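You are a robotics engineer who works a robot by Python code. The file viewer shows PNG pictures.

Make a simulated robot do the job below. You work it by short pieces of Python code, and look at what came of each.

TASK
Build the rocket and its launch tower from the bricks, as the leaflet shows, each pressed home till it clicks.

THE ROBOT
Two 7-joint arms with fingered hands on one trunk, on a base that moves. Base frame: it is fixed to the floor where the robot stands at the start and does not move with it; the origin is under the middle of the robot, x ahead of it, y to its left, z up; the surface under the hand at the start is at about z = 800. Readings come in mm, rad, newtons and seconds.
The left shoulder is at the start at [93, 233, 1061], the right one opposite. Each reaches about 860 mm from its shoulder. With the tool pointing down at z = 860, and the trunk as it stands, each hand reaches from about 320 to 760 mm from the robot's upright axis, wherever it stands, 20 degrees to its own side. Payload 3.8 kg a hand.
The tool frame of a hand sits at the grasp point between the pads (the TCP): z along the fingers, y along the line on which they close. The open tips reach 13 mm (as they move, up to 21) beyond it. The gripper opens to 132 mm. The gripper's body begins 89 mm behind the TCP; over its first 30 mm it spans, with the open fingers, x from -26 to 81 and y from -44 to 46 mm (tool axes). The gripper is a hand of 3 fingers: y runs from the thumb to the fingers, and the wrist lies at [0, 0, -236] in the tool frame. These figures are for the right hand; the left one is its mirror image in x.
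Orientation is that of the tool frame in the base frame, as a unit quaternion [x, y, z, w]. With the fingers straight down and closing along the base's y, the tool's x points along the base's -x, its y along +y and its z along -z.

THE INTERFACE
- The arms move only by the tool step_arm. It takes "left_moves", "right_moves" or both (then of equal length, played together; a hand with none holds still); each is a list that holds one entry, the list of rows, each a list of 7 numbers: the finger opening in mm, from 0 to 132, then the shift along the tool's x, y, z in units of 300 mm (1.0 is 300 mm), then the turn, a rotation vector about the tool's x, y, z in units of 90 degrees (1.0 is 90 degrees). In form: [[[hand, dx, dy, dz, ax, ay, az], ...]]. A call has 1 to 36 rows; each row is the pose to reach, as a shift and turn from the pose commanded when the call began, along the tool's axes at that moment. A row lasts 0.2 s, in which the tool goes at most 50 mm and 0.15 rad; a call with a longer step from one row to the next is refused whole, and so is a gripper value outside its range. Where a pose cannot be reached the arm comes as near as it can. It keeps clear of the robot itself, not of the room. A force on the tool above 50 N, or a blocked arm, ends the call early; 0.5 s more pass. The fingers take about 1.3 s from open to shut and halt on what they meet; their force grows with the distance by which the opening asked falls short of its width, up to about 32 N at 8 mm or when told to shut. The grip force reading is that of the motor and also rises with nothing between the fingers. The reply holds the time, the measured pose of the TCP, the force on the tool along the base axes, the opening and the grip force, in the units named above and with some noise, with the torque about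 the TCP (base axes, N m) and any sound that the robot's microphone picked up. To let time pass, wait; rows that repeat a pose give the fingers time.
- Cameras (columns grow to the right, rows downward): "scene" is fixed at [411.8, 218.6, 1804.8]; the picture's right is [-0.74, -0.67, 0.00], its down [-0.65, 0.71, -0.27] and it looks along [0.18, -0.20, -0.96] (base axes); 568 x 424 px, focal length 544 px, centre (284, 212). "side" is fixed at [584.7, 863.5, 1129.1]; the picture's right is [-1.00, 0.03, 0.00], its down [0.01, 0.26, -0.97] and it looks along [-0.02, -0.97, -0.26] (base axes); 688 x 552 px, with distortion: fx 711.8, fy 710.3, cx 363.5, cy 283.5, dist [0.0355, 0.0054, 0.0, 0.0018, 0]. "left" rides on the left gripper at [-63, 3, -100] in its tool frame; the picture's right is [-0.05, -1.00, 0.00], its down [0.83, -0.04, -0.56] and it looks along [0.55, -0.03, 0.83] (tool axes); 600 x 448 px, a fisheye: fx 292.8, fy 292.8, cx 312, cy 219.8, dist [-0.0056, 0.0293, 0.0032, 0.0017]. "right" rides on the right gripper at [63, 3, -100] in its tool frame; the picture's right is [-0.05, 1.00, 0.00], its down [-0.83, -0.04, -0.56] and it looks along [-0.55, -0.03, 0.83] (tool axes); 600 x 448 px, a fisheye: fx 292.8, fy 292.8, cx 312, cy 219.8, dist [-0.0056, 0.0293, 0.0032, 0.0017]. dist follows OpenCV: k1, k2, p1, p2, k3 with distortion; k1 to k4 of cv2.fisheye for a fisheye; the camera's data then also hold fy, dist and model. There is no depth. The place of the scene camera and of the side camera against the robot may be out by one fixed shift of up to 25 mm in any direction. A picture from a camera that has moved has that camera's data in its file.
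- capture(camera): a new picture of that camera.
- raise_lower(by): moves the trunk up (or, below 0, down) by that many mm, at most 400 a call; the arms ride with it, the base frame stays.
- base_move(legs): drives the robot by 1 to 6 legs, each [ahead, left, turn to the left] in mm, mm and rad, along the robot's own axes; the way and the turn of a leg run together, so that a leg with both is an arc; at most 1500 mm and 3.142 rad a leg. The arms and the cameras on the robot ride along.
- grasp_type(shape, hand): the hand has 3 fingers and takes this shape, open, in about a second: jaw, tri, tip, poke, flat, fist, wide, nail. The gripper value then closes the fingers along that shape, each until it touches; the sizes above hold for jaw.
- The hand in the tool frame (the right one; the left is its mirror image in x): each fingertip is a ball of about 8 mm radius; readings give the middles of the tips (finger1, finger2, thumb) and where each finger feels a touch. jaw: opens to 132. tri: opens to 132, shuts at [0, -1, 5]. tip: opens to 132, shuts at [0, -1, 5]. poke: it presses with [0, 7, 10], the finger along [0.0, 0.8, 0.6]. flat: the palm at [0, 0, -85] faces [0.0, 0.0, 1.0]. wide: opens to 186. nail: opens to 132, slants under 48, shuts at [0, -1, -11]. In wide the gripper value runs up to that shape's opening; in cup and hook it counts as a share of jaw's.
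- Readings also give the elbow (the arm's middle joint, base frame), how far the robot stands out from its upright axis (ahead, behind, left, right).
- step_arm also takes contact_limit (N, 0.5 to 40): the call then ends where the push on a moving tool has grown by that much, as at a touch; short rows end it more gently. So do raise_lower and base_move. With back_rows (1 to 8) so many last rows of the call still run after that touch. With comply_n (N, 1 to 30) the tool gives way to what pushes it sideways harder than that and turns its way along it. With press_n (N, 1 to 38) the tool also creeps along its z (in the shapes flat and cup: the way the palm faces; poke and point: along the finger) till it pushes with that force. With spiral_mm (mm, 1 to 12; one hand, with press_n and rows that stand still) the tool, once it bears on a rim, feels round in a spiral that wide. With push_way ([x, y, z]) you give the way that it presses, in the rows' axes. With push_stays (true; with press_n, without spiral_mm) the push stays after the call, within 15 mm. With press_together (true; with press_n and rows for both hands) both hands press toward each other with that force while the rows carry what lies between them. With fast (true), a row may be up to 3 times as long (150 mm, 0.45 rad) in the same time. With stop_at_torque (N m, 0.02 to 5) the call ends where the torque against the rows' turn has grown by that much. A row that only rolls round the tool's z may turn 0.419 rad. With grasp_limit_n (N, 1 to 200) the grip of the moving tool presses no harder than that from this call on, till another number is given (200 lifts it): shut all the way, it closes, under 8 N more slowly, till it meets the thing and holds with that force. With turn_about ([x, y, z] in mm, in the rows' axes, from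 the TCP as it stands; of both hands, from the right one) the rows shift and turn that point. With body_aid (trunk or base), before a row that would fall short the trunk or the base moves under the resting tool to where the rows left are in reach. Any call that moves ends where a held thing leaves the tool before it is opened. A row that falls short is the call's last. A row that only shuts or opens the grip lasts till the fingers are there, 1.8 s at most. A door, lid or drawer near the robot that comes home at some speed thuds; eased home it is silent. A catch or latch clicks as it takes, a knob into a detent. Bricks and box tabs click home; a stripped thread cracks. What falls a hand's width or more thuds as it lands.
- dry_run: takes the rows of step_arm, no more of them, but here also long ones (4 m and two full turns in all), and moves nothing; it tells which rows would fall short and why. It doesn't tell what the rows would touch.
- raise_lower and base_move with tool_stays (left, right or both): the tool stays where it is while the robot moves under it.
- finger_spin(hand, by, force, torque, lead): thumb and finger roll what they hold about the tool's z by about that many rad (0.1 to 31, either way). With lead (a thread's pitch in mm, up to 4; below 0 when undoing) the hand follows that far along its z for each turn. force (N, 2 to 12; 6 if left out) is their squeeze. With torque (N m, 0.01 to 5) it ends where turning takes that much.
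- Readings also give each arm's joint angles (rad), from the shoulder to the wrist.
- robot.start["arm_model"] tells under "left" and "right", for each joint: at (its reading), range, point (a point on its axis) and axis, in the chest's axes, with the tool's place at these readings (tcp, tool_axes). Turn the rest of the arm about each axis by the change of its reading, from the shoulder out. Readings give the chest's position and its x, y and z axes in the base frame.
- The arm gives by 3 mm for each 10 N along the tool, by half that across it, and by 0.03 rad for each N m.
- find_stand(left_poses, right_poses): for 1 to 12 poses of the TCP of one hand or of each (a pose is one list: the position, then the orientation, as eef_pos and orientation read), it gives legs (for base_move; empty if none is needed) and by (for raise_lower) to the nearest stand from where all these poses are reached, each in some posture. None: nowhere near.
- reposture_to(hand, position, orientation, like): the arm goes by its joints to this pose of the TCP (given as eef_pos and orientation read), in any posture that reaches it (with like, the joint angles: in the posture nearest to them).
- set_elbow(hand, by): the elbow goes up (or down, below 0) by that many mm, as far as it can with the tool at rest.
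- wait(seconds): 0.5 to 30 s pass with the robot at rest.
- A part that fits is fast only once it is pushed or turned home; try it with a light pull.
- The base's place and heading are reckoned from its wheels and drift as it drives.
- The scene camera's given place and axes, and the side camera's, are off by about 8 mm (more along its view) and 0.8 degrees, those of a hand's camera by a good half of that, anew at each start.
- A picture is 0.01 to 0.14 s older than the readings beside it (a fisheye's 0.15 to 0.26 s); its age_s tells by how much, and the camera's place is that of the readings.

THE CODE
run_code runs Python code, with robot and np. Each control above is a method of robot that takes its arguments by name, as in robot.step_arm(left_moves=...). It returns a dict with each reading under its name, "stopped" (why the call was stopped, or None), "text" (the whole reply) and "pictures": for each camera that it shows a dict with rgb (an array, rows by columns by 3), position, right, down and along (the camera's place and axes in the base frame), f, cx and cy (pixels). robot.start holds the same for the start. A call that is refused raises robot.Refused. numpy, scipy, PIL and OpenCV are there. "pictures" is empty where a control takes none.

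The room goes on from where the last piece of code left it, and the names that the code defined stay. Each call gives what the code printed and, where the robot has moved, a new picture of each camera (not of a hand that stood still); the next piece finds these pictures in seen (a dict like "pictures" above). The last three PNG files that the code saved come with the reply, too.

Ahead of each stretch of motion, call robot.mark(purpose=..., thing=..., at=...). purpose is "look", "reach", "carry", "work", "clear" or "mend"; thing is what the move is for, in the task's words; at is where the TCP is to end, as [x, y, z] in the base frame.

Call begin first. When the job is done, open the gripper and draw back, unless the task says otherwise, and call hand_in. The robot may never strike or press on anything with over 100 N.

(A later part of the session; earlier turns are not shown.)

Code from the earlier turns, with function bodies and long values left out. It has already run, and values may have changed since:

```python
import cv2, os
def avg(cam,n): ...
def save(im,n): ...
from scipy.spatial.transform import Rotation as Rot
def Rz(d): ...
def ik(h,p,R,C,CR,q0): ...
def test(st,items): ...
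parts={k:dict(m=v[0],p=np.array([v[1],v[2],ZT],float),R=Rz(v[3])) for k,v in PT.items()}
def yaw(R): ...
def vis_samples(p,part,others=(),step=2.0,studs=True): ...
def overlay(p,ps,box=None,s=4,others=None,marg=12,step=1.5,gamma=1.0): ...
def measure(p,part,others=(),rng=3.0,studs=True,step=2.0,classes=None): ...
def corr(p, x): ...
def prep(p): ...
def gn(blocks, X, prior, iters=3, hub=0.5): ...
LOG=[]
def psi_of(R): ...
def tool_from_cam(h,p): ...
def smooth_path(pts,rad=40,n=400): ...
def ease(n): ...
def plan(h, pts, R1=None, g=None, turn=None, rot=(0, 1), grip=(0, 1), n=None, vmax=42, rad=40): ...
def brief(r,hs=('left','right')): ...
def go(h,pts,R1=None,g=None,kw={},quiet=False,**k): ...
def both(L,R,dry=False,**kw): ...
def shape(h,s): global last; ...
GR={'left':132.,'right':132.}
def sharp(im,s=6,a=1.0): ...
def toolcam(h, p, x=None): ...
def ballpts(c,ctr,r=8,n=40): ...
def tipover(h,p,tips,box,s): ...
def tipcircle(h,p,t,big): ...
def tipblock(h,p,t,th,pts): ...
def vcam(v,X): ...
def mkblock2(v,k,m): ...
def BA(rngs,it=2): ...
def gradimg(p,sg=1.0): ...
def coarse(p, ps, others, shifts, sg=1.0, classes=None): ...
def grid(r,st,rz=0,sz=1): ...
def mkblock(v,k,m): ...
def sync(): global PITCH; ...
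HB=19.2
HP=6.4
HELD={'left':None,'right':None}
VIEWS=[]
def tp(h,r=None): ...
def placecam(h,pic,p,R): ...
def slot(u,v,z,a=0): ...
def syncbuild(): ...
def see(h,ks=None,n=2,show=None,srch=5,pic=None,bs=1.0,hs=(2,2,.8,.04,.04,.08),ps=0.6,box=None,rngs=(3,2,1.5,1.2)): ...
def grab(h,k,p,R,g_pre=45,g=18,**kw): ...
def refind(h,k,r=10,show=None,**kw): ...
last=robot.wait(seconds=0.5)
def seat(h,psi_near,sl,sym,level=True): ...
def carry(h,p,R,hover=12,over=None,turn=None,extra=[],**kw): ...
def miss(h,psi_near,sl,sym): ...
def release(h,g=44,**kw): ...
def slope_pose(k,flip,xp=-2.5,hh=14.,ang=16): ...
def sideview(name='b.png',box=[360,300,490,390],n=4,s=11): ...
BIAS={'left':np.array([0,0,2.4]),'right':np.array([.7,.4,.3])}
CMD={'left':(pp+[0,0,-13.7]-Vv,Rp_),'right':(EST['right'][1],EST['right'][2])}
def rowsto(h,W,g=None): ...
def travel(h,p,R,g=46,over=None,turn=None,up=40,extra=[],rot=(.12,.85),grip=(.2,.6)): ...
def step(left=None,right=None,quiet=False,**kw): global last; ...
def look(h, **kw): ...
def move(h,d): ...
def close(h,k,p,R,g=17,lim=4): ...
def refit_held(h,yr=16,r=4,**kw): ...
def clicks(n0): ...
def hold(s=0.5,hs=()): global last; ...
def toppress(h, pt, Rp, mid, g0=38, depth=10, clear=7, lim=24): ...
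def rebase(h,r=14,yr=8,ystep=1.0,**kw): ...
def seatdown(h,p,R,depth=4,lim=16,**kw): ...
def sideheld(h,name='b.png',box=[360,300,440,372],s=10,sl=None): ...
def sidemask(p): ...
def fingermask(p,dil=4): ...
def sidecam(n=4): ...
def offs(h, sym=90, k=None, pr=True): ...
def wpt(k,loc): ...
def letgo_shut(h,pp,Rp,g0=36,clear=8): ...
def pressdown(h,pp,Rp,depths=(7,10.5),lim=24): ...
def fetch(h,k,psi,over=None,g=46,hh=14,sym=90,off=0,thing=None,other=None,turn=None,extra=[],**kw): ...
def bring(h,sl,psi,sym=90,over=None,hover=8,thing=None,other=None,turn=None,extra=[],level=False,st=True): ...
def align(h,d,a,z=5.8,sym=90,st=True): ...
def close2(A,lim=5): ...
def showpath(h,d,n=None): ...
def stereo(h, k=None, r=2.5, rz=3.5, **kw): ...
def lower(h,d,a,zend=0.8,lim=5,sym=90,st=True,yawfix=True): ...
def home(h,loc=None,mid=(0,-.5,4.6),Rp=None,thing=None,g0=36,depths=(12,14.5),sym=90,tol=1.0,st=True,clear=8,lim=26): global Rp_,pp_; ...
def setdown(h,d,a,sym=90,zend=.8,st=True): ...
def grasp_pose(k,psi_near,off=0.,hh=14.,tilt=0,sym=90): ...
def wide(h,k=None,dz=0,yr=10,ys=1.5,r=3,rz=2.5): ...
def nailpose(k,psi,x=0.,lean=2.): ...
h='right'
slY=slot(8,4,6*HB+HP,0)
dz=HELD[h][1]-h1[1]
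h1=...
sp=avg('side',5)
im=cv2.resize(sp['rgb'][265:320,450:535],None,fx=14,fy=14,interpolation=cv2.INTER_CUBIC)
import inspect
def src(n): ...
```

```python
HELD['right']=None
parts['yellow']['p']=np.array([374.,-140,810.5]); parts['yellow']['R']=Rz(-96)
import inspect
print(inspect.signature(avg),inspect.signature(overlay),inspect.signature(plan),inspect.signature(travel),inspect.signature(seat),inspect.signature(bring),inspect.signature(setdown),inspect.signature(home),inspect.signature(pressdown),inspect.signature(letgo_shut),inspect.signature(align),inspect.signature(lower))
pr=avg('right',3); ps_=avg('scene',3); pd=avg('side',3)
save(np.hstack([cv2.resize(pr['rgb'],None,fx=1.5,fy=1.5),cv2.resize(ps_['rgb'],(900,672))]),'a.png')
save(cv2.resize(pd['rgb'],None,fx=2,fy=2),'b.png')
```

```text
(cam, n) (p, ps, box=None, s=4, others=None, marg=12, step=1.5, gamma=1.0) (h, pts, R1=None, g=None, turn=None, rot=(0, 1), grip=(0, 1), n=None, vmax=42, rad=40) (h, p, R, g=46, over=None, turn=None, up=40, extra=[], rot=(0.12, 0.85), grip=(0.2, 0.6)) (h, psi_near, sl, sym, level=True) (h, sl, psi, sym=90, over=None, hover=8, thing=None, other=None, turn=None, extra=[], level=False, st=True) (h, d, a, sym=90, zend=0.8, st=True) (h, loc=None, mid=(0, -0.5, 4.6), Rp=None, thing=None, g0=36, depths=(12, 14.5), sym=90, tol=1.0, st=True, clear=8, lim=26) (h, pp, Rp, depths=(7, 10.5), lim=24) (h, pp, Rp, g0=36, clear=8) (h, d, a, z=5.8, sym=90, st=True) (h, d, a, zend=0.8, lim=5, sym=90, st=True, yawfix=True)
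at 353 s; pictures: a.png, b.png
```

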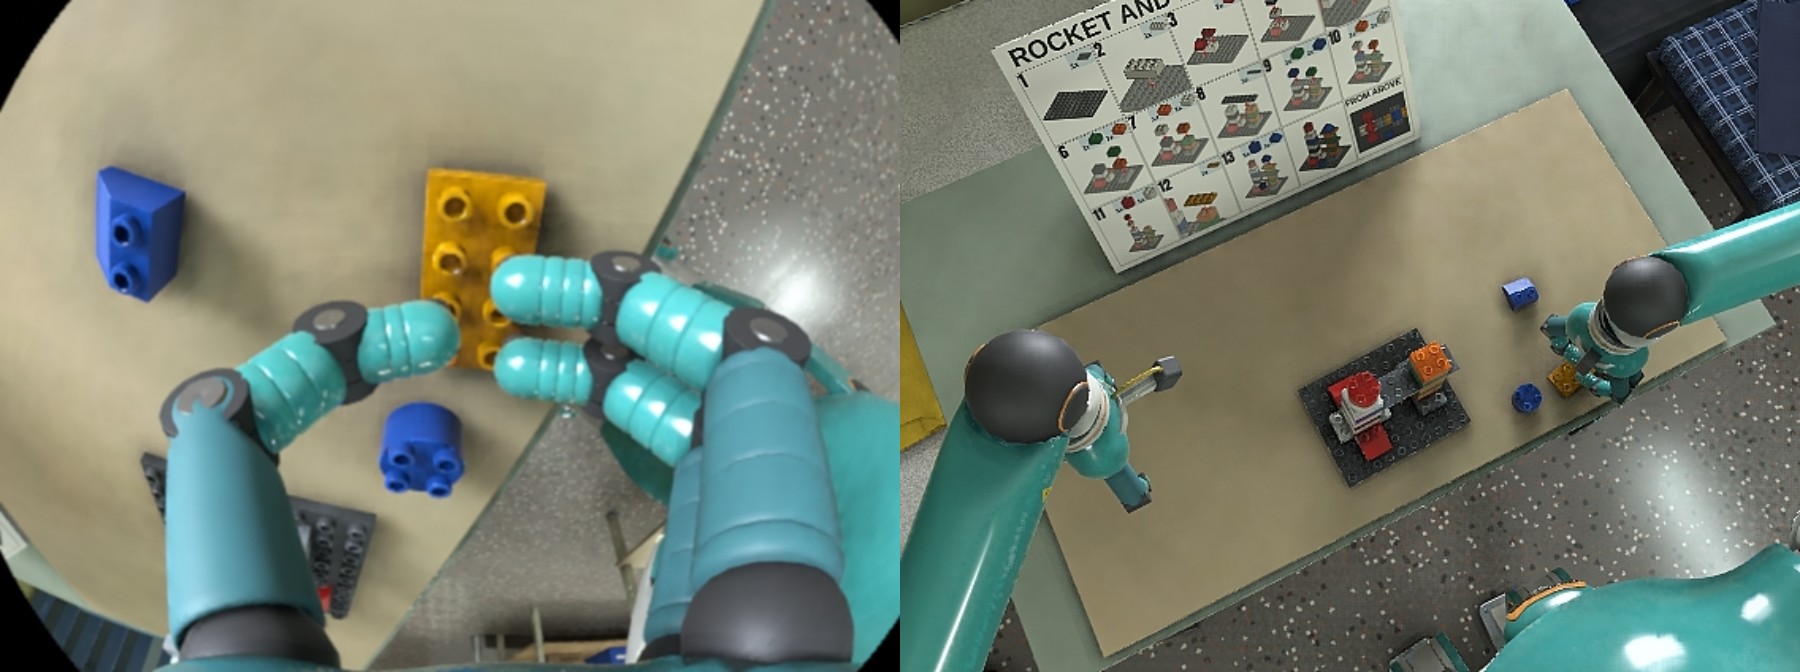

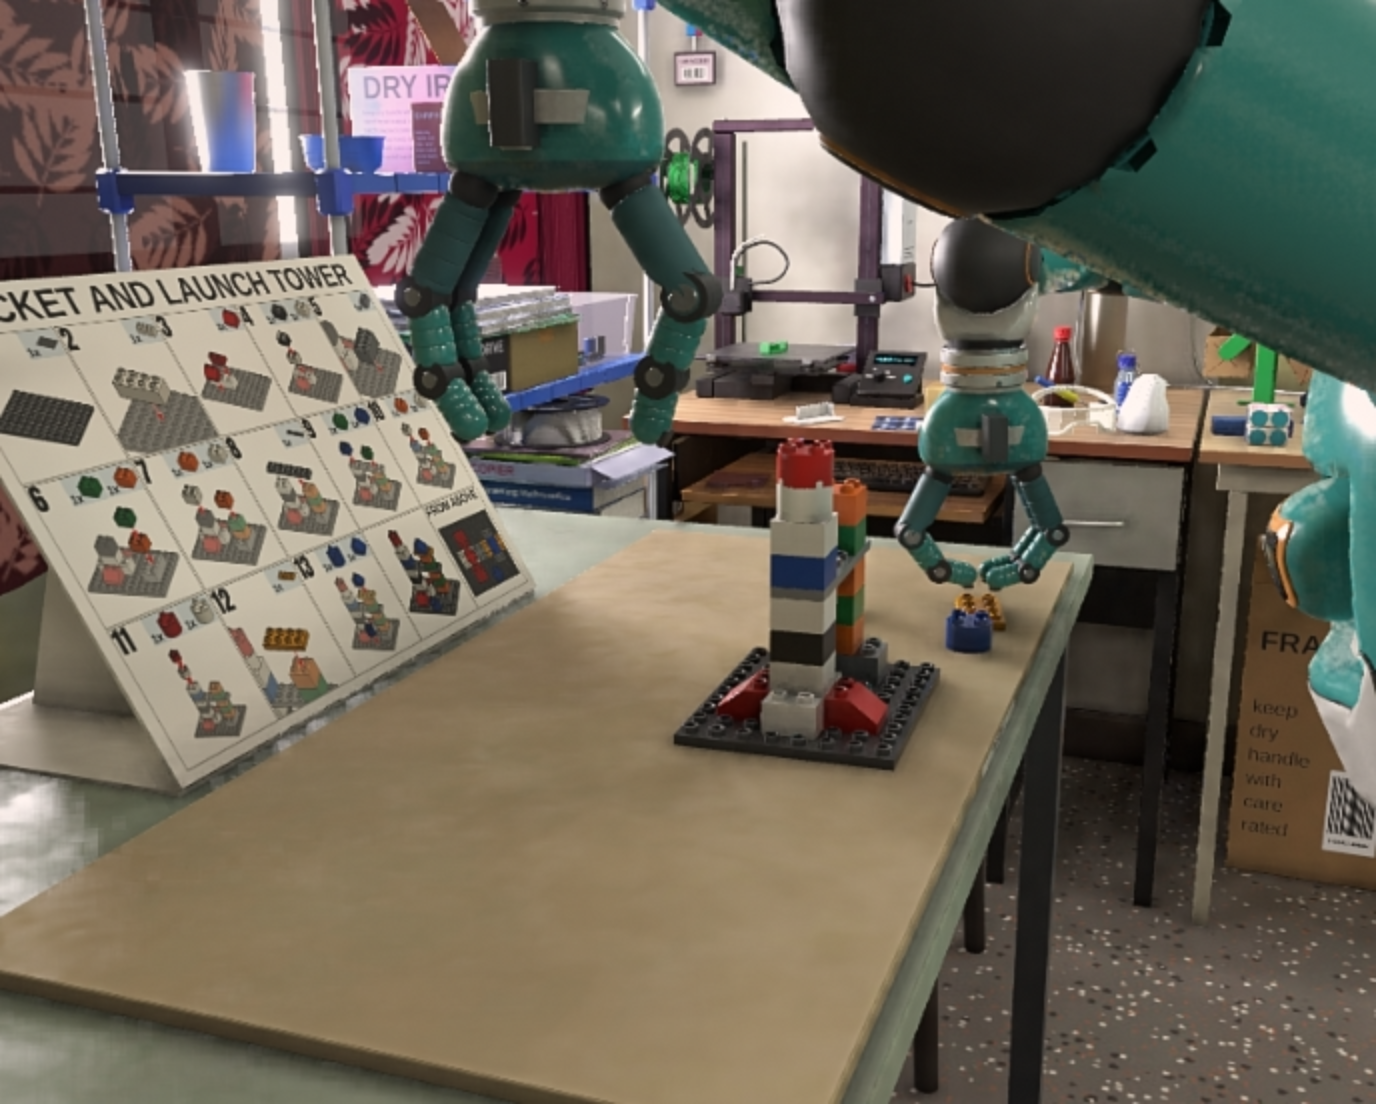

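```python
cam=see('right',ks=['blueround','blueslope'],show=None)
v=VIEWS[-1]; q=parts['yellow']; best=[]
p0=q['p'].copy()
for a in np.arange(-104,-84,1.):
    q['R']=Rz(a); s_,sc=coarse(v['cam'],[q],[],grid(12,.4)); best.append((round(sc,2),a,np.round(s_,1)))
print(sorted(best,key=lambda t:-t[0])[:5])
sc,a,s_=max(best,key=lambda t:t[0]); q['R']=Rz(a); q['p']=p0+s_
see('right',pic=v['pic'],show='a.png')
print(q['p'],yaw(q['R']))
for i,l in enumerate(LOG[-14:]):
    print(len(LOG)-14+i, l['text'][:1500].replace('\n',' | '));print()
```

```text
] | right_elbow: [218.4, -392.2, 1060.8] | trunk travel left (down, up): [-351.0, 131.0] | robot x, y, heading: [97.5, 165.7, -0.328] | stands out: [549.0, 280.0, 542.0, 551.0] | chest position: [141.7, 151.5, 1049.5] | chest axes: [[0.8274, -0.2841, -0.4845], [0.3248, 0.9458, 0.0], [0.4582, -0.1574, 0.8748]]

186 clock: 348.8 | left_eef_pos: [639.8, 270.9, 1029.0] | left_orientation: [0.814, 0.581, -0.002, 0.0] | left_ft_force: [0.0, -1.3, 1.4] | left_mean force: [-0.11, -0.03, -0.03] | left_moment: [0.0, -0.01, 0.01] | left_finger_gap: 59.7 | left_grasp_force: 0.1 | left_shape: jaw | left_fingertips: [[-12.6, 38.2, 4.6], [12.0, 37.7, 4.5], [-0.2, -38.8, 3.9]] | left_joint angles: [2.197, 1.454, -1.148, 1.763, -1.197, 1.897, -2.25] | left_elbow: [521.5, 521.8, 1159.1] | right_eef_pos: [374.4, -139.7, 806.9] | right_orientation: [0.715, -0.699, -0.011, 0.009] | right_ft_force: [0.2, -0.4, 3.4] | right_mean force: [0.4, -0.11, 1.43] | right_moment: [-0.02, -0.03, -0.01] | right_finger_gap: 26.6 | right_grasp_force: 5.2 | right_shape: nail | right_fingertips: [[12.1, 20.0, -11.4], [-11.8, 19.9, -11.7], [0.1, -24.9, -12.2]] | right_touch: [[12.5, 14.2, -7.8], [-11.3, 13.9, -8.5], [-0.4, -19.2, -7.7]] | right_joint angles: [1.658, 1.375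, -1.108, 2.4, 1.592, -1.531, -2.072] | right_elbow: [223.1, -393.8, 1058.7] | right joints allow a turn about the tool's z of: [5.061, -0.873] | trunk travel left (down, up): [-351.0, 131.0] | robot x, y, heading: [97.5, 165.7, -0.328] | stands out: [549.0, 280.0, 542.0, 551.0] | chest position: [141.6, 151.7, 1049.5] | chest axes: [[0.8274, -0.2842, -0.4843], [0.3248, 0.9458, -0.0001], [0.4581, -0.1573, 0.8749]]

187 clock: 349.4 | left_eef_pos: [639.8, 270.9, 1028.9] | left_orientation: [0.814, 0.581, -0.002, 0.0] | left_ft_force: [-0.2, -0.4, 0.7] | left_mean force: [0.26, -0.27, -0.24] | left_moment: [0.01, -0.01, -0.02] | left_finger_gap: 59.7 | left_grasp_force: 0.1 | left_shape: jaw | left_fingertips: [[-12.6, 38.2, 4.6], [12.0, 37.7, 4.5], [-0.2, -38.8, 3.9]] | left_joint angles: [2.197, 1.454, -1.148, 1.763, -1.197, 1.897, -2.25] | left_elbow: [521.5, 521.8, 1159.1] | right_eef_pos: [374.4, -139.7, 807.0] | right_orientation: [0.715, -0.699, -0.011, 0.009] | right_ft_force: [1.1, -0.6, 3.9] | right_mean force: [0.28, -0.07, 3.59] | right_moment: [0.01, -0.05, -0.05] | right_finger_gap: 26.5 | right_grasp_force: 5.2 | right_shape: nail | right_fingertips: [[12.1, 20.0, -11.4], [-11.8, 19.9, -11.7], [0.1, -24.9, -12.2]] | right_touch: [[11.8, 14.4, -8.3], [-11.2, 14.3, -8.3], [-0.7, -19.3, -7.9]] | right_joint angles: [1.658, 1.375, -1.108, 2.4, 1.592, -1.531, -2.072] | right_elbow: [223.1, -393.8, 1058.7] | trunk travel left (down, up): [-351.0, 131.0] | robot x, y, heading: [97.5, 165.7, -0.328] | stands out: [549.0, 280.0, 542.0, 552.0] | chest position: [141.7, 151.7, 1049.5] | chest axes: [[0.8274, -0.2842, -0.4844], [0.3248, 0.9458, -0.0001], [0.4581, -0.1573, 0.8749]]

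188 clock: 350.7 | left_eef_pos: [639.9, 270.7, 1029.0] | left_orientation: [0.814, 0.581, -0.002, 0.0] | left_ft_force: [0.2, -0.2, -0.5] | left_moment: [0.03, 0.02, 0.02] | left_finger_gap: 59.7 | left_grasp_force: 0.1 | left_shape: jaw | left_fingertips: [[-12.6, 38.2, 4.6], [12.0, 37.7, 4.5], [-0.2, -38.8, 3.9]] | left_joint angles: [2.197, 1.454, -1.148, 1.763, -1.197, 1.897, -2.25] | left_elbow: [521.5, 521.8, 1159.1] | right_eef_pos: [374.7, -140.3, 830.0] | right_orientation: [0.715, -0.699, -0.012, 0.01] | right_ft_force: [0.5, -1.3, 0.2] | right_moment: [0.0, 0.01, 0.0] | right_finger_gap: 23.7 | right_grasp_force: 5.0 | right_shape: nail | right_fingertips: [[12.4, 19.1, -11.2], [-12.1, 19.3, -11.1], [0.3, -22.5, -11.9]] | right_touch: [[8.3, 14.6, -4.1], [-11.0, 14.3, -4.3], [-0.5, -16.5, -3.4]] | right_joint angles: [1.703, 1.391, -1.068, 2.4, 1.67, -1.566, -2.077] | right_elbow: [218.8, -392.6, 1068.0] | right joints allow a turn about the tool's z of: [5.061, -0.873] | trunk travel left (down, up): [-351.0, 131.0] | robot x, y, heading: [97.5, 165.7, -0.328] | stands out: [549.0, 280.0, 542.0, 551.0] | chest position: [141.8, 151.5, 1049.5] | chest axes: [[0.8274, -0.2841, -0.4845], [0.3248, 0.9458, 0.0], [0.4582, -0.1574, 0.8748]]

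189 clock: 351.3 | left_eef_pos: [639.9, 270.8, 1029.0] | left_orientation: [0.814, 0.581, -0.002, 0.0] | left_ft_force: [0.3, 0.4, -0.6] | left_mean force: [0.04, 0.14, 0.23] | left_moment: [0.02, 0.01, 0.0] | left_finger_gap: 59.7 | left_grasp_force: 0.0 | left_shape: jaw | left_fingertips: [[-12.6, 38.2, 4.6], [12.0, 37.7, 4.5], [-0.2, -38.8, 3.9]] | left_joint angles: [2.197, 1.454, -1.148, 1.763, -1.197, 1.897, -2.25] | left_elbow: [521.5, 521.8, 1159.1] | right_eef_pos: [374.5, -140.0, 829.9] | right_orientation: [0.715, -0.699, -0.012, 0.01] | right_ft_force: [-0.3, -0.4, -0.2] | right_mean force: [-0.25, 0.49, -0.01] | right_moment: [-0.02, 0.03, -0.01] | right_finger_gap: 23.7 | right_grasp_force: 5.7 | right_shape: nail | right_fingertips: [[12.4, 19.1, -11.2], [-12.1, 19.3, -11.1], [0.3, -22.5, -11.9]] | right_touch: [[9.3, 13.4, -4.3], [-10.7, 13.6, -3.5], [0.5, -17.0, -3.0]] | right_joint angles: [1.703, 1.391, -1.068, 2.4, 1.67, -1.567, -2.075] | right_elbow: [218.8, -392.6, 1068.0] | trunk travel left (down, up): [-351.0, 131.0] | robot x, y, heading: [97.5, 165.7, -0.328] | stands out: [549.0, 280.0, 542.0, 551.0] | chest position: [141.7, 151.5, 1049.5] | chest axes: [[0.8274, -0.2841, -0.4845], [0.3248, 0.9458, 0.0], [0.4582, -0.1574, 0.8748]]

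190 clock: 352.3 | left_eef_pos: [639.9, 270.8, 1029.0] | left_orientation: [0.814, 0.581, -0.002, 0.0] | left_ft_force: [0.2, -0.1, -0.1] | left_mean force: [-0.07, 0.17, -0.02] | left_moment: [0.01, 0.02, -0.05] | left_finger_gap: 59.7 | left_grasp_force: 0.1 | left_shape: jaw | left_fingertips: [[-12.6, 38.2, 4.6], [12.0, 37.7, 4.5], [-0.2, -38.8, 3.9]] | left_joint angles: [2.197, 1.454, -1.148, 1.763, -1.197, 1.897, -2.25] | left_elbow: [521.5, 521.8, 1159.1] | right_eef_pos: [374.5, -140.0, 829.8] | right_orientation: [0.715, -0.699, -0.012, 0.01] | right_ft_force: [-0.2, 0.5, 0.1] | right_mean force: [-0.41, 0.04, -0.37] | right_moment: [0.0, -0.01, 0.05] | right_finger_gap: 21.5 | right_grasp_force: 5.1 | right_shape: nail | right_fingertips: [[12.1, 18.0, -10.5], [-12.1, 17.7, -9.8], [0.1, -22.4, -12.3]] | right_touch: [[8.5, 15.4, -3.2], [-10.3, 13.0, -5.4], [1.0, -16.2, -3.7]] | right_joint angles: [1.703, 1.391, -1.068, 2.4, 1.67, -1.566, -2.075] | right_elbow: [218.8, -392.6, 1068.0] | trunk travel left (down, up): [-351.0, 131.0] | robot x, y, heading: [97.5, 165.7, -0.328] | stands out: [549.0, 280.0, 542.0, 551.0] | chest position: [141.7, 151.6, 1049.5] | chest axes: [[0.8274, -0.2841, -0.4845], [0.3248, 0.9458, 0.0], [0.4582, -0.1574, 0.8748]]

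191 clock: 353.3 | left_eef_pos: [639.9, 270.8, 1029.0] | left_orientation: [0.814, 0.581, -0.002, 0.0] | left_ft_force: [-0.6, 0.3, 0.1] | left_mean force: [0.01, -0.23, -0.04] | left_moment: [0.01, 0.0, 0.03] | left_finger_gap: 59.7 | left_grasp_force: 0.1 | left_shape: jaw | left_fingertips: [[-12.6, 38.2, 4.6], [12.0, 37.7, 4.5], [-0.2, -38.8, 3.9]] | left_joint angles: [2.197, 1.454, -1.148, 1.763, -1.197, 1.897, -2.25] | left_elbow: [521.5, 521.8, 1159.1] | right_eef_pos: [374.5, -140.0, 829.8] | right_orientation: [0.715, -0.699, -0.012, 0.01] | right_ft_force: [0.1, -0.4, -0.7] | right_mean force: [0.18, 0.03, 0.28] | right_moment: [0.02, -0.01, 0.0] | right_finger_gap: 2.3 | right_grasp_force: 0.1 | right_shape: nail | right_fingertips: [[11.8, 7.2, -10.9], [-11.8, 7.2, -11.2], [0.3, -10.9, -11.5]] | right_joint angles: [1.703, 1.391, -1.068, 2.4, 1.67, -1.566, -2.075] | right_elbow: [218.8, -392.6, 1068.0] | trunk travel left (down, up): [-351.0, 131.0] | robot x, y, heading: [97.5, 165.7, -0.328] | stands out: [549.0, 280.0, 542.0, 551.0] | chest position: [141.7, 151.6, 1049.5] | chest axes: [[0.8274, -0.2841, -0.4845], [0.3248, 0.9458, 0.0], [0.4582, -0.1574, 0.8748]]
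at 353 s; pictures: a.png
```

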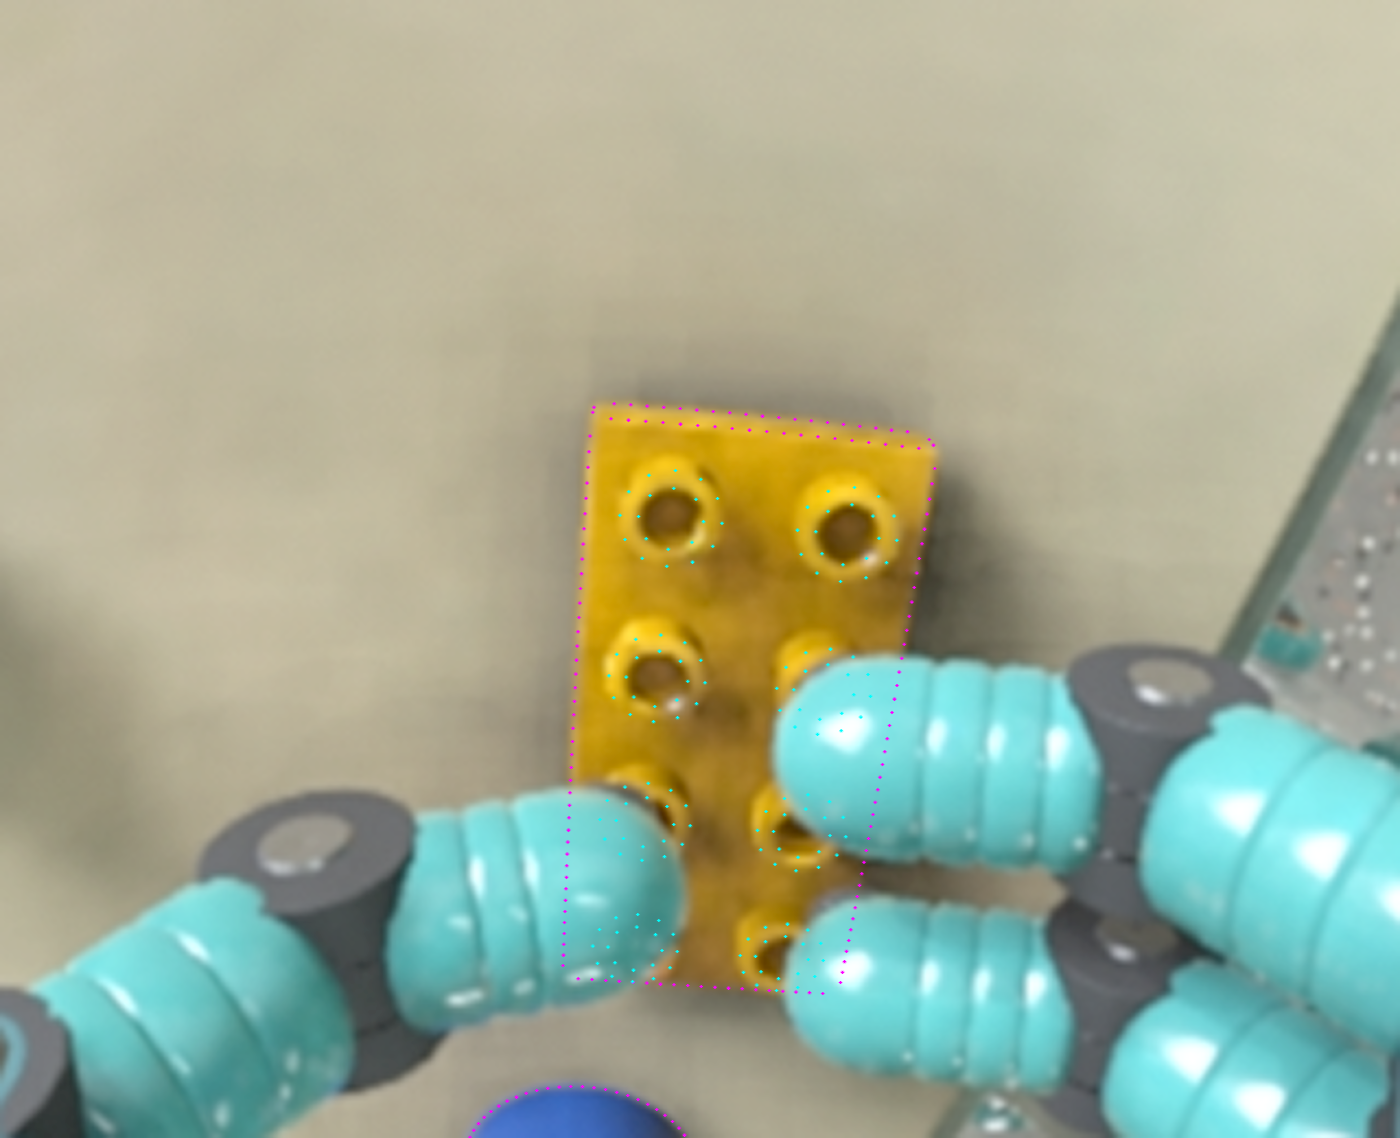

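```python
print(parts['yellow']['p'],yaw(parts['yellow']['R']))
for i,l in enumerate(LOG):
    for h in ('left','right'):
        if l.get(h+'_shape')=='nail' and l.get(h+'_finger_gap',100)<50:
            print(i,l['clock'],h,np.round(l[h+'_eef_pos'],1),'gap',l[h+'_finger_gap'],'F',l[h+'_grasp_force'],'tips',l.get(h+'_fingertips'),'touch',l.get(h+'_touch'),l.get(h+'_mean force'))
m=parts['yellow']['m']; print(type(m), m.keys() if isinstance(m,dict) else '')
```

```text
[ 374.46684686 -139.72975501  810.5       ] -97.00734089813358
108 210.9 left [698.8 349.4 827. ] gap 45.9 F 1.4 tips [[-12.3, 29.4, -11.2], [11.7, 28.9, -10.5], [0.0, -32.4, -11.2]] touch None None
109 211.4 left [698.9 349.5 826.9] gap 41.2 F 0.0 tips [[-12.3, 29.4, -11.2], [12.5, 28.0, -10.8], [-0.6, -30.1, -11.9]] touch None [-0.09, 0.15, -0.14]
110 212.2 left [697.8 352.4 811.5] gap 41.2 F 0.0 tips [[-12.3, 29.4, -11.2], [12.3, 28.2, -12.0], [-0.6, -30.1, -11.9]] touch None None
111 213.1 left [697.9 353.1 807.7] gap 41.2 F 0.0 tips [[-12.3, 29.4, -11.2], [12.3, 28.2, -12.0], [-0.6, -30.1, -11.9]] touch None [0.07, 0.05, 0.2]
112 214.6 left [697.  352.4 807.2] gap 29.5 F 5.1 tips [[-11.5, 21.5, -11.0], [11.9, 20.6, -11.3], [0.4, -24.7, -11.5]] touch [[-11.0, 14.4, -9.0], [12.8, 15.1, -6.0], [-0.6, -19.5, -6.8]] [-0.07, 0.0, 1.63]
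113 215.1 left [696.8 352.  806.8] gap 27.8 F 5.6 tips [[-12.5, 20.0, -10.6], [11.6, 19.9, -10.5], [0.2, -24.2, -13.2]] touch [[-11.0, 13.8, -9.1], [11.9, 13.7, -9.0], [0.2, -18.3, -9.2]] [0.89, -0.36, 1.72]
114 216.3 left [697.1 352.6 829.8] gap 26.7 F 4.7 tips [[-12.5, 20.0, -10.6], [11.6, 19.9, -10.5], [1.2, -24.2, -11.6]] touch [[-12.3, 14.0, -8.8], [11.6, 13.8, -8.6], [1.2, -17.8, -4.5]] None
115 216.8 left [697.3 352.6 830.1] gap 26.7 F 5.1 tips [[-12.5, 20.0, -10.6], [11.6, 19.9, -10.5], [1.2, -24.2, -11.6]] touch [[-11.8, 13.9, -9.6], [11.6, 14.1, -8.1], [0.7, -18.0, -4.7]] [0.27, 0.04, -0.43]
116 217.8 left [697.3 352.5 829.9] gap 26.7 F 5.0 tips [[-12.5, 20.0, -10.6], [11.6, 19.9, -10.5], [1.2, -24.2, -11.6]] touch [[-12.1, 14.6, -8.6], [11.9, 13.9, -9.0], [0.9, -17.9, -5.7]] [-0.2, 0.1, 0.16]
117 221.7 left [509.5  34.8 900.8] gap 26.7 F 4.9 tips [[-12.5, 20.0, -10.6], [11.6, 19.9, -10.5], [1.2, -24.2, -11.6]] touch [[-12.2, 14.4, -8.9], [12.0, 14.3, -9.0], [0.6, -18.8, -3.7]] None
118 222.3 left [509.7  35.  901.2] gap 26.7 F 5.7 tips [[-12.5, 20.0, -10.6], [11.6, 19.9, -10.5], [1.2, -24.2, -11.6]] touch [[-12.7, 13.7, -9.3], [11.9, 13.5, -9.3], [0.4, -19.1, -4.3]] [0.15, 0.03, -0.32]
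119 223.8 left [508.8  36.2 893. ] gap 26.7 F 5.3 tips [[-11.7, 19.7, -12.0], [11.6, 19.9, -10.5], [1.2, -24.2, -11.6]] touch [[-12.7, 13.8, -9.6], [11.7, 13.2, -10.3], [0.0, -17.2, -4.7]] None
120 224.3 left [508.7  36.2 892.6] gap 27.2 F 5.7 tips [[-11.7, 19.7, -12.0], [11.6, 19.9, -10.5], [0.3, -24.3, -12.7]] touch [[-11.4, 13.4, -10.2], [12.3, 13.5, -10.8], [-0.1, -17.6, -4.8]] [0.12, 0.0, 3.69]
184 345.8 right [ 375.6 -139.2  811.7] gap 39.7 F 0.1 tips [[12.1, 28.2, -11.2], [-12.3, 29.7, -11.5], [0.6, -30.9, -11.1]] touch None None
185 346.3 right [ 375.5 -139.3  811.8] gap 40.5 F 0.0 tips [[11.7, 28.5, -11.3], [-12.3, 29.7, -11.5], [0.2, -30.1, -12.3]] touch None [0.0, -0.4, -0.21]
186 348.8 right [ 374.4 -139.7  806.9] gap 26.6 F 5.2 tips [[12.1, 20.0, -11.4], [-11.8, 19.9, -11.7], [0.1, -24.9, -12.2]] touch [[12.5, 14.2, -7.8], [-11.3, 13.9, -8.5], [-0.4, -19.2, -7.7]] [0.4, -0.11, 1.43]
187 349.4 right [ 374.4 -139.7  807. ] gap 26.5 F 5.2 tips [[12.1, 20.0, -11.4], [-11.8, 19.9, -11.7], [0.1, -24.9, -12.2]] touch [[11.8, 14.4, -8.3], [-11.2, 14.3, -8.3], [-0.7, -19.3, -7.9]] [0.28, -0.07, 3.59]
188 350.7 right [ 374.7 -140.3  830. ] gap 23.7 F 5.0 tips [[12.4, 19.1, -11.2], [-12.1, 19.3, -11.1], [0.3, -22.5, -11.9]] touch [[8.3, 14.6, -4.1], [-11.0, 14.3, -4.3], [-0.5, -16.5, -3.4]] None
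189 351.3 right [ 374.5 -140.   829.9] gap 23.7 F 5.7 tips [[12.4, 19.1, -11.2], [-12.1, 19.3, -11.1], [0.3, -22.5, -11.9]] touch [[9.3, 13.4, -4.3], [-10.7, 13.6, -3.5], [0.5, -17.0, -3.0]] [-0.25, 0.49, -0.01]
190 352.3 right [ 374.5 -140.   829.8] gap 21.5 F 5.1 tips [[12.1, 18.0, -10.5], [-12.1, 17.7, -9.8], [0.1, -22.4, -12.3]] touch [[8.5, 15.4, -3.2], [-10.3, 13.0, -5.4], [1.0, -16.2, -3.7]] [-0.41, 0.04, -0.37]
191 353.3 right [ 374.5 -140.   829.8] gap 2.3 F 0.1 tips [[11.8, 7.2, -10.9], [-11.8, 7.2, -11.2], [0.3, -10.9, -11.5]] touch None [0.18, 0.03, 0.28]
<class 'str'>
at 353 s; pictures: none, as the robot has not moved
```

```python
h='right'
print('cmd',np.round(CMD[h][0],1),'seen',np.round(tp(h)[0],1),np.round(np.degrees(Rot.from_matrix(tp(h)[1]@CMD[h][1].T).as_rotvec()),2))
CMD[h]=tp(h)
p,R=nailpose('yellow',85,0.,lean=0.)
p0,R0=CMD[h]; rv=Rot.from_matrix(R0.T@R).as_rotvec()
robot.mark(purpose='mend',thing='yellow plate',at=[float(v) for v in p])
rows=[]
for f,z,g in ((.3,0,22),(.7,.05,40),(1,.25,42),(1,.65,42),(1,1,42)):
    pp=np.r_[p0[:2]+f*(p[:2]-p0[:2]),p0[2]+z*(p[2]+1-p0[2])]
    rows+=rowsto(h,[(pp,R0@Rot.from_rotvec(f*rv).as_matrix())],g=g)
step(right=rows)
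look(h,show='a.png')
p2,R2=nailpose('yellow',85,0.,lean=0.); print(np.round(p2-CMD[h][0],1),np.round(np.degrees(Rot.from_matrix(R2@CMD[h][1].T).as_rotvec()),2))
print(last['right_fingertips'],last['right_finger_gap'])
```

```text
cmd [ 374.1 -139.8  831.6] seen [ 374.2 -139.7  831.3] [-0.    0.05  0.01]
right p=[ 374.1 -140.4  811.4] psi=82.9 z=[-0.004 -0.001] F=[-0.6, 0.0, 0.8] M=[0.01, 0.0, -0.01] gap=41.3 grip=0.1 tips=[[12.3, 29.2, -10.9], [-11.6, 29.1, -11.1], [-0.5, -29.3, -12.4]] q=[1.656, 1.389, -1.089, 2.429, 1.583, -1.527, -1.909]
clock: 354.8
right joints allow a turn about the tool's z of: [4.887, -1.047]
see right: tool [ 372.9 -139.6  813.1] psi 82.87 lean [-0.005  -0.0005] vs reading [-0.5  0.3  0.7] res 0.30
  vs commanded [-0.1 -0.   1.6] [-0.03  0.28 -0.12]
[-0.1  0.  -2.6] [ 0.03 -0.28  0.31]
[[12.3, 29.2, -10.9], [-11.6, 29.1, -11.1], [-0.5, -29.3, -12.4]] 41.3
at 355 s; pictures: scene, right, side, a.png
```

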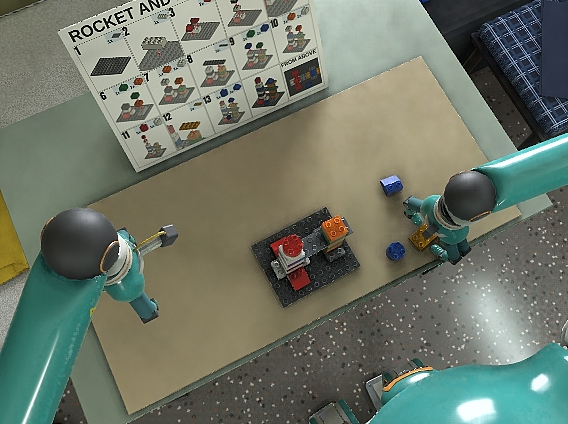

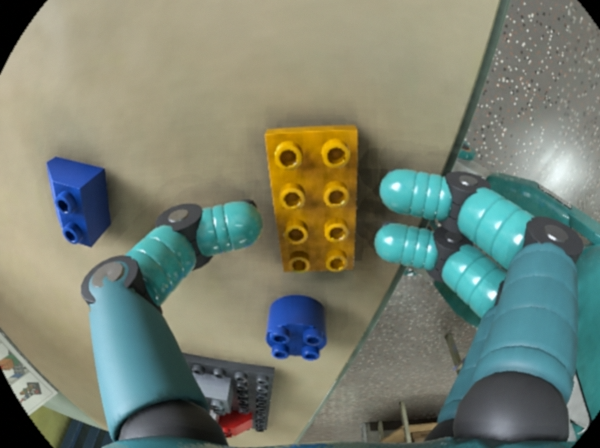

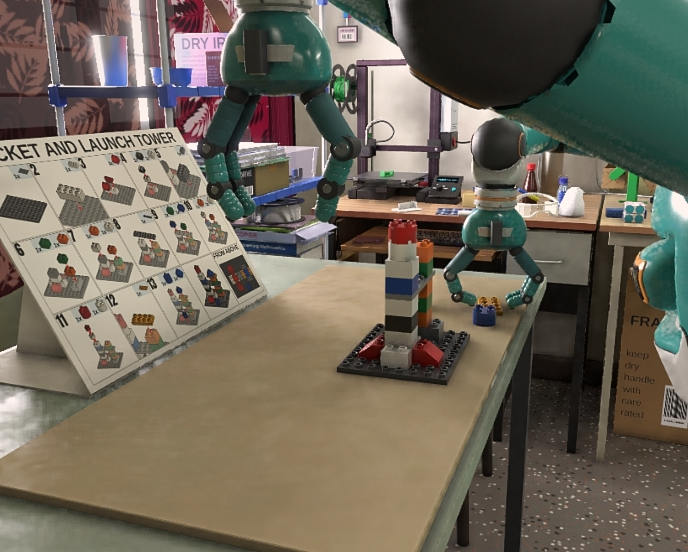

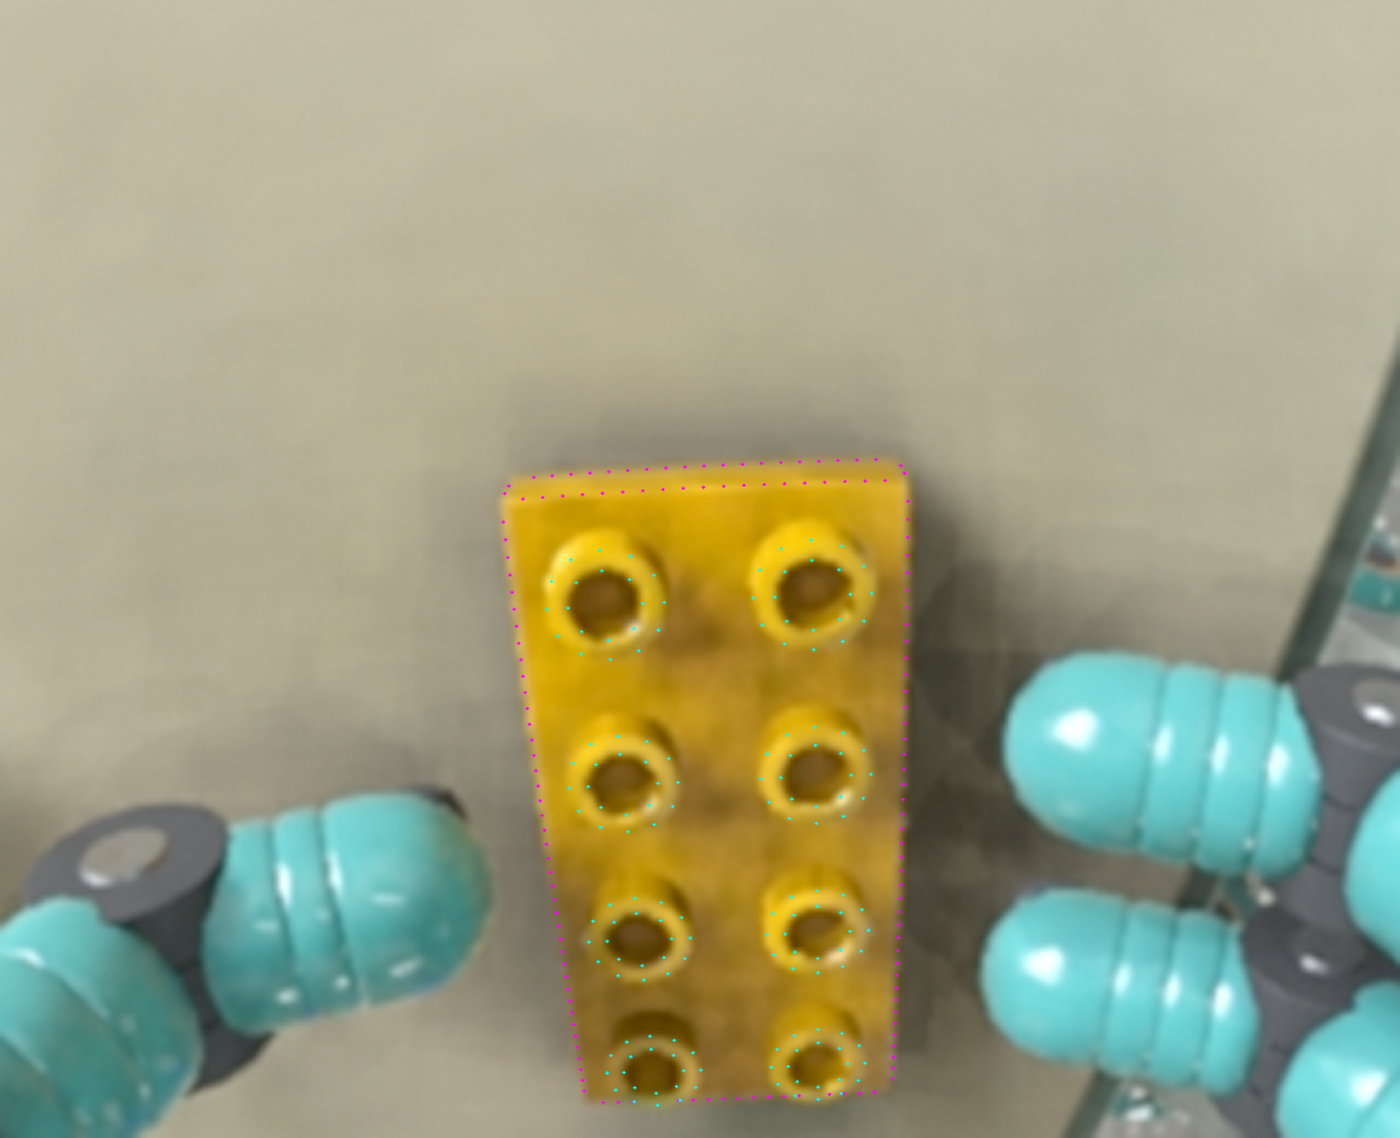

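```python
h='right'
p,R=nailpose('yellow',85,0.,lean=-0.5)
p[2]=CMD[h][0][2]-2.5
rows=rowsto(h,[(p,R)]*3,g=42)+rowsto(h,[(p,R)],g=0)
step(right=rows,press_n=3,grasp_limit_n=5)
print(last.get('right_touch'))
step(right=[[0.,0,0,0,0,0,0]]*4,press_n=7,grasp_limit_n=2)
print(last.get('right_touch'),last.get('right_mean force'))
see(h,show='a.png')
```

```text
right p=[ 374.7 -139.4  807.3] psi=82.9 z=[ 0.008 -0.001] F=[0.5, -0.2, 2.3] M=[0.0, -0.01, 0.0] gap=27.4 grip=5.2 tips=[[11.5, 20.1, -10.6], [-11.7, 20.2, -10.9], [0.1, -24.3, -12.6]] q=[1.641, 1.393, -1.094, 2.44, 1.552, -1.513, -1.904]
clock: 356.7
left_mean force: [0.0, 0.05, 0.16]
right_mean force: [-0.05, -0.11, 0.97]
right_touch: [[11.5, 13.3, -8.8], [-11.6, 14.4, -8.2], [-0.4, -18.0, -9.1]]
right joints allow a turn about the tool's z of: [4.887, -1.047]
[[11.5, 13.3, -8.8], [-11.6, 14.4, -8.2], [-0.4, -18.0, -9.1]]
right p=[ 374.5 -139.3  807. ] psi=82.9 z=[ 0.008 -0.001] F=[-0.4, -0.6, 4.7] M=[0.01, 0.0, -0.02] gap=26.9 grip=2.1 tips=[[11.5, 20.1, -10.6], [-11.7, 20.2, -10.9], [0.1, -24.3, -12.6]] q=[1.639, 1.391, -1.094, 2.44, 1.552, -1.515, -1.904]
clock: 357.7
left_mean force: [-0.11, 0.07, -0.09]
right_mean force: [-0.22, -0.7, 5.53]
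right_touch: [[12.2, 15.9, -7.4], [-10.9, 16.4, -6.8], [0.4, -17.8, -9.6]]
right joints allow a turn about the tool's z of: [4.887, -1.047]
[[12.2, 15.9, -7.4], [-10.9, 16.4, -6.8], [0.4, -17.8, -9.6]] [-0.22, -0.7, 5.53]
see right: tool [ 373.1 -139.6  806.5] psi 82.90 lean [ 0.0082 -0.001 ] vs reading [-0.2 -0.5  0.3] res 0.32
at 358 s; pictures: scene, right, side, a.png
```

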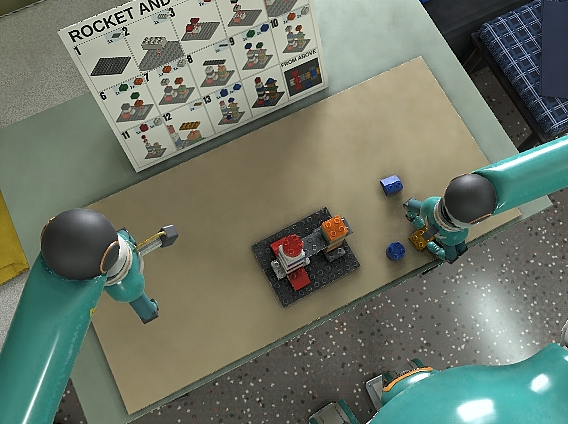

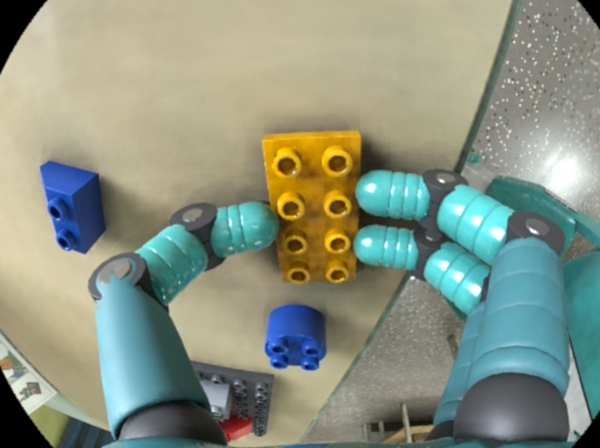

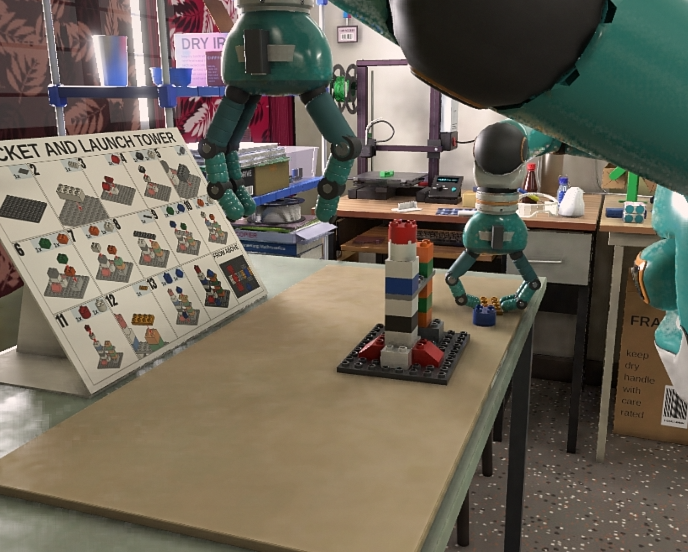

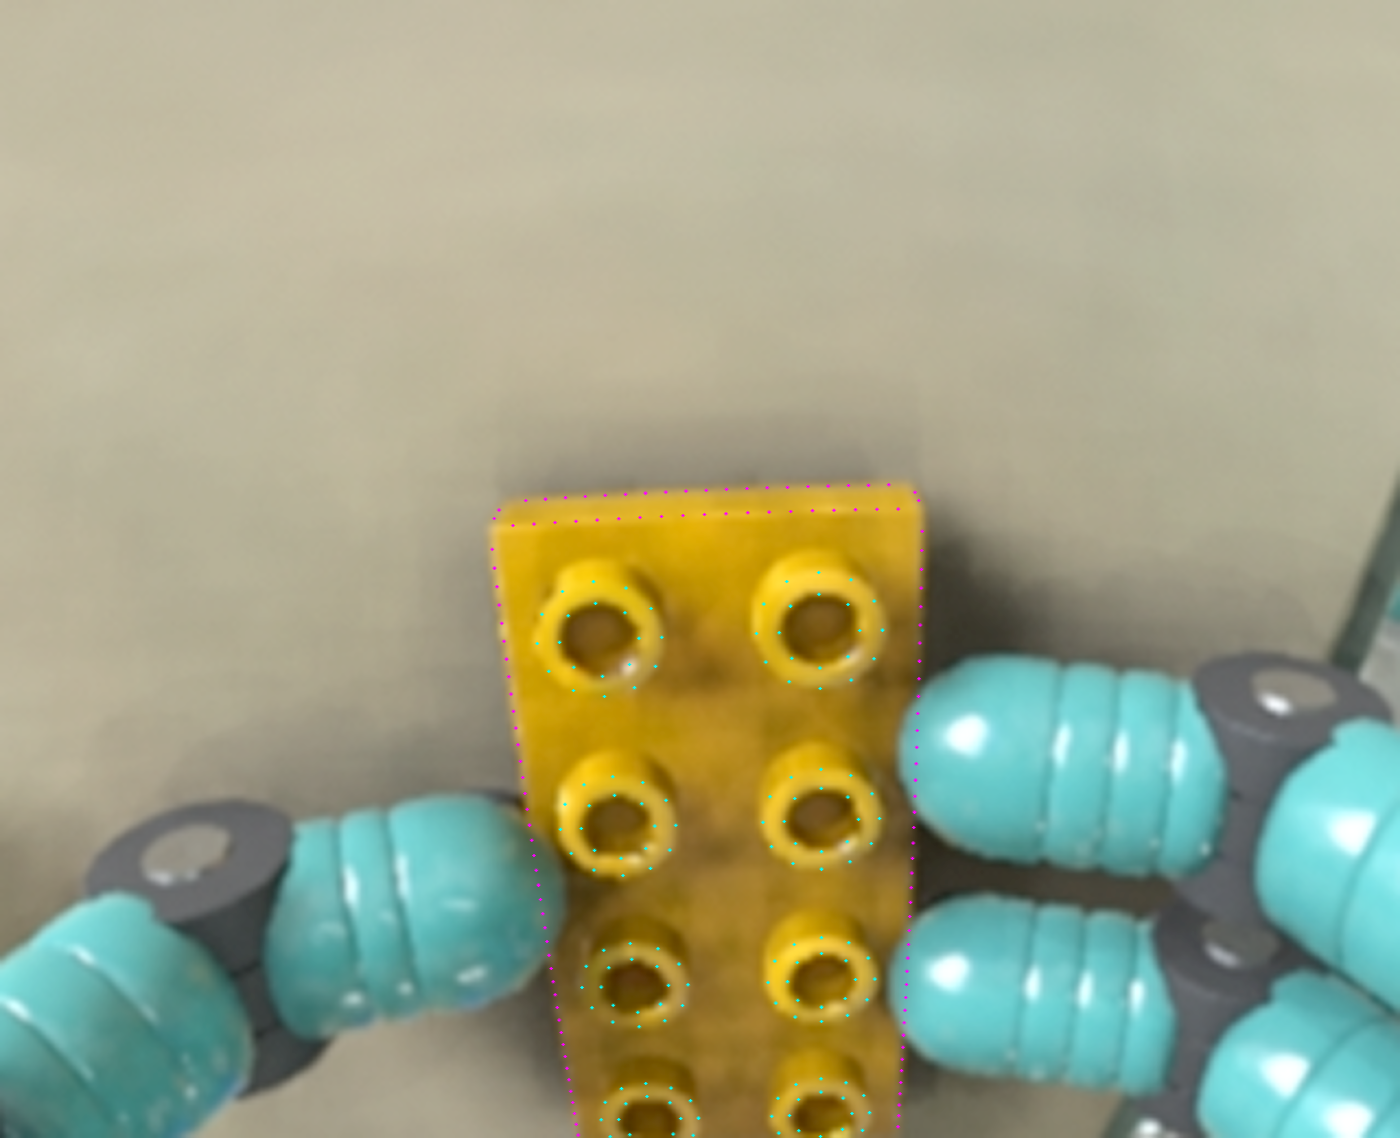

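```python
h='right'; q=parts['yellow']; p,R=tp(h)
HELD[h]=('yellow',R.T@(q['p']-p),R.T@q['R']); print(np.round(HELD[h][1],1))
slY=slot(8,4,6*HB+HP,0)
CMD[h]=(p-[0,0,1.5],R)
robot.mark(purpose='carry',thing='yellow plate',at=[float(v) for v in wpt('orangeA',[0,0,HB-3.5])])
step(right=rowsto(h,[(p+[0,0,z],R) for z in (2,7,15)]))
for i in range(2):
    hold(.5); print(last['clock'],last['right_finger_gap'],last['right_grasp_force'],last['right_fingertips'],last.get('right_touch'))
```

```text
[-0.2 -1.3 -4. ]
right p=[ 373.6 -139.4  819.4] psi=82.9 z=[ 0.008 -0.001] F=[-1.8, -0.7, -0.2] M=[-0.02, -0.01, 0.04] gap=25.1 grip=1.8 tips=[[11.5, 20.1, -10.6], [-11.7, 20.2, -10.9], [0.1, -24.3, -12.6]] q=[1.667, 1.401, -1.068, 2.443, 1.599, -1.534, -1.904]
clock: 358.8
right_touch: [[11.8, 12.4, -7.6], [-11.9, 13.5, -7.4], [-4.0, -17.4, -3.7]]
right joints allow a turn about the tool's z of: [4.887, -1.047]
359.3 23.4 0.0 [[12.1, 18.0, -10.9], [-11.6, 17.8, -11.2], [0.1, -21.3, -13.4]] None
360.1 4.8 0.1 [[11.4, 8.8, -10.5], [-12.2, 8.8, -11.5], [0.2, -13.4, -11.9]] None
at 360 s; pictures: scene, right, side
```

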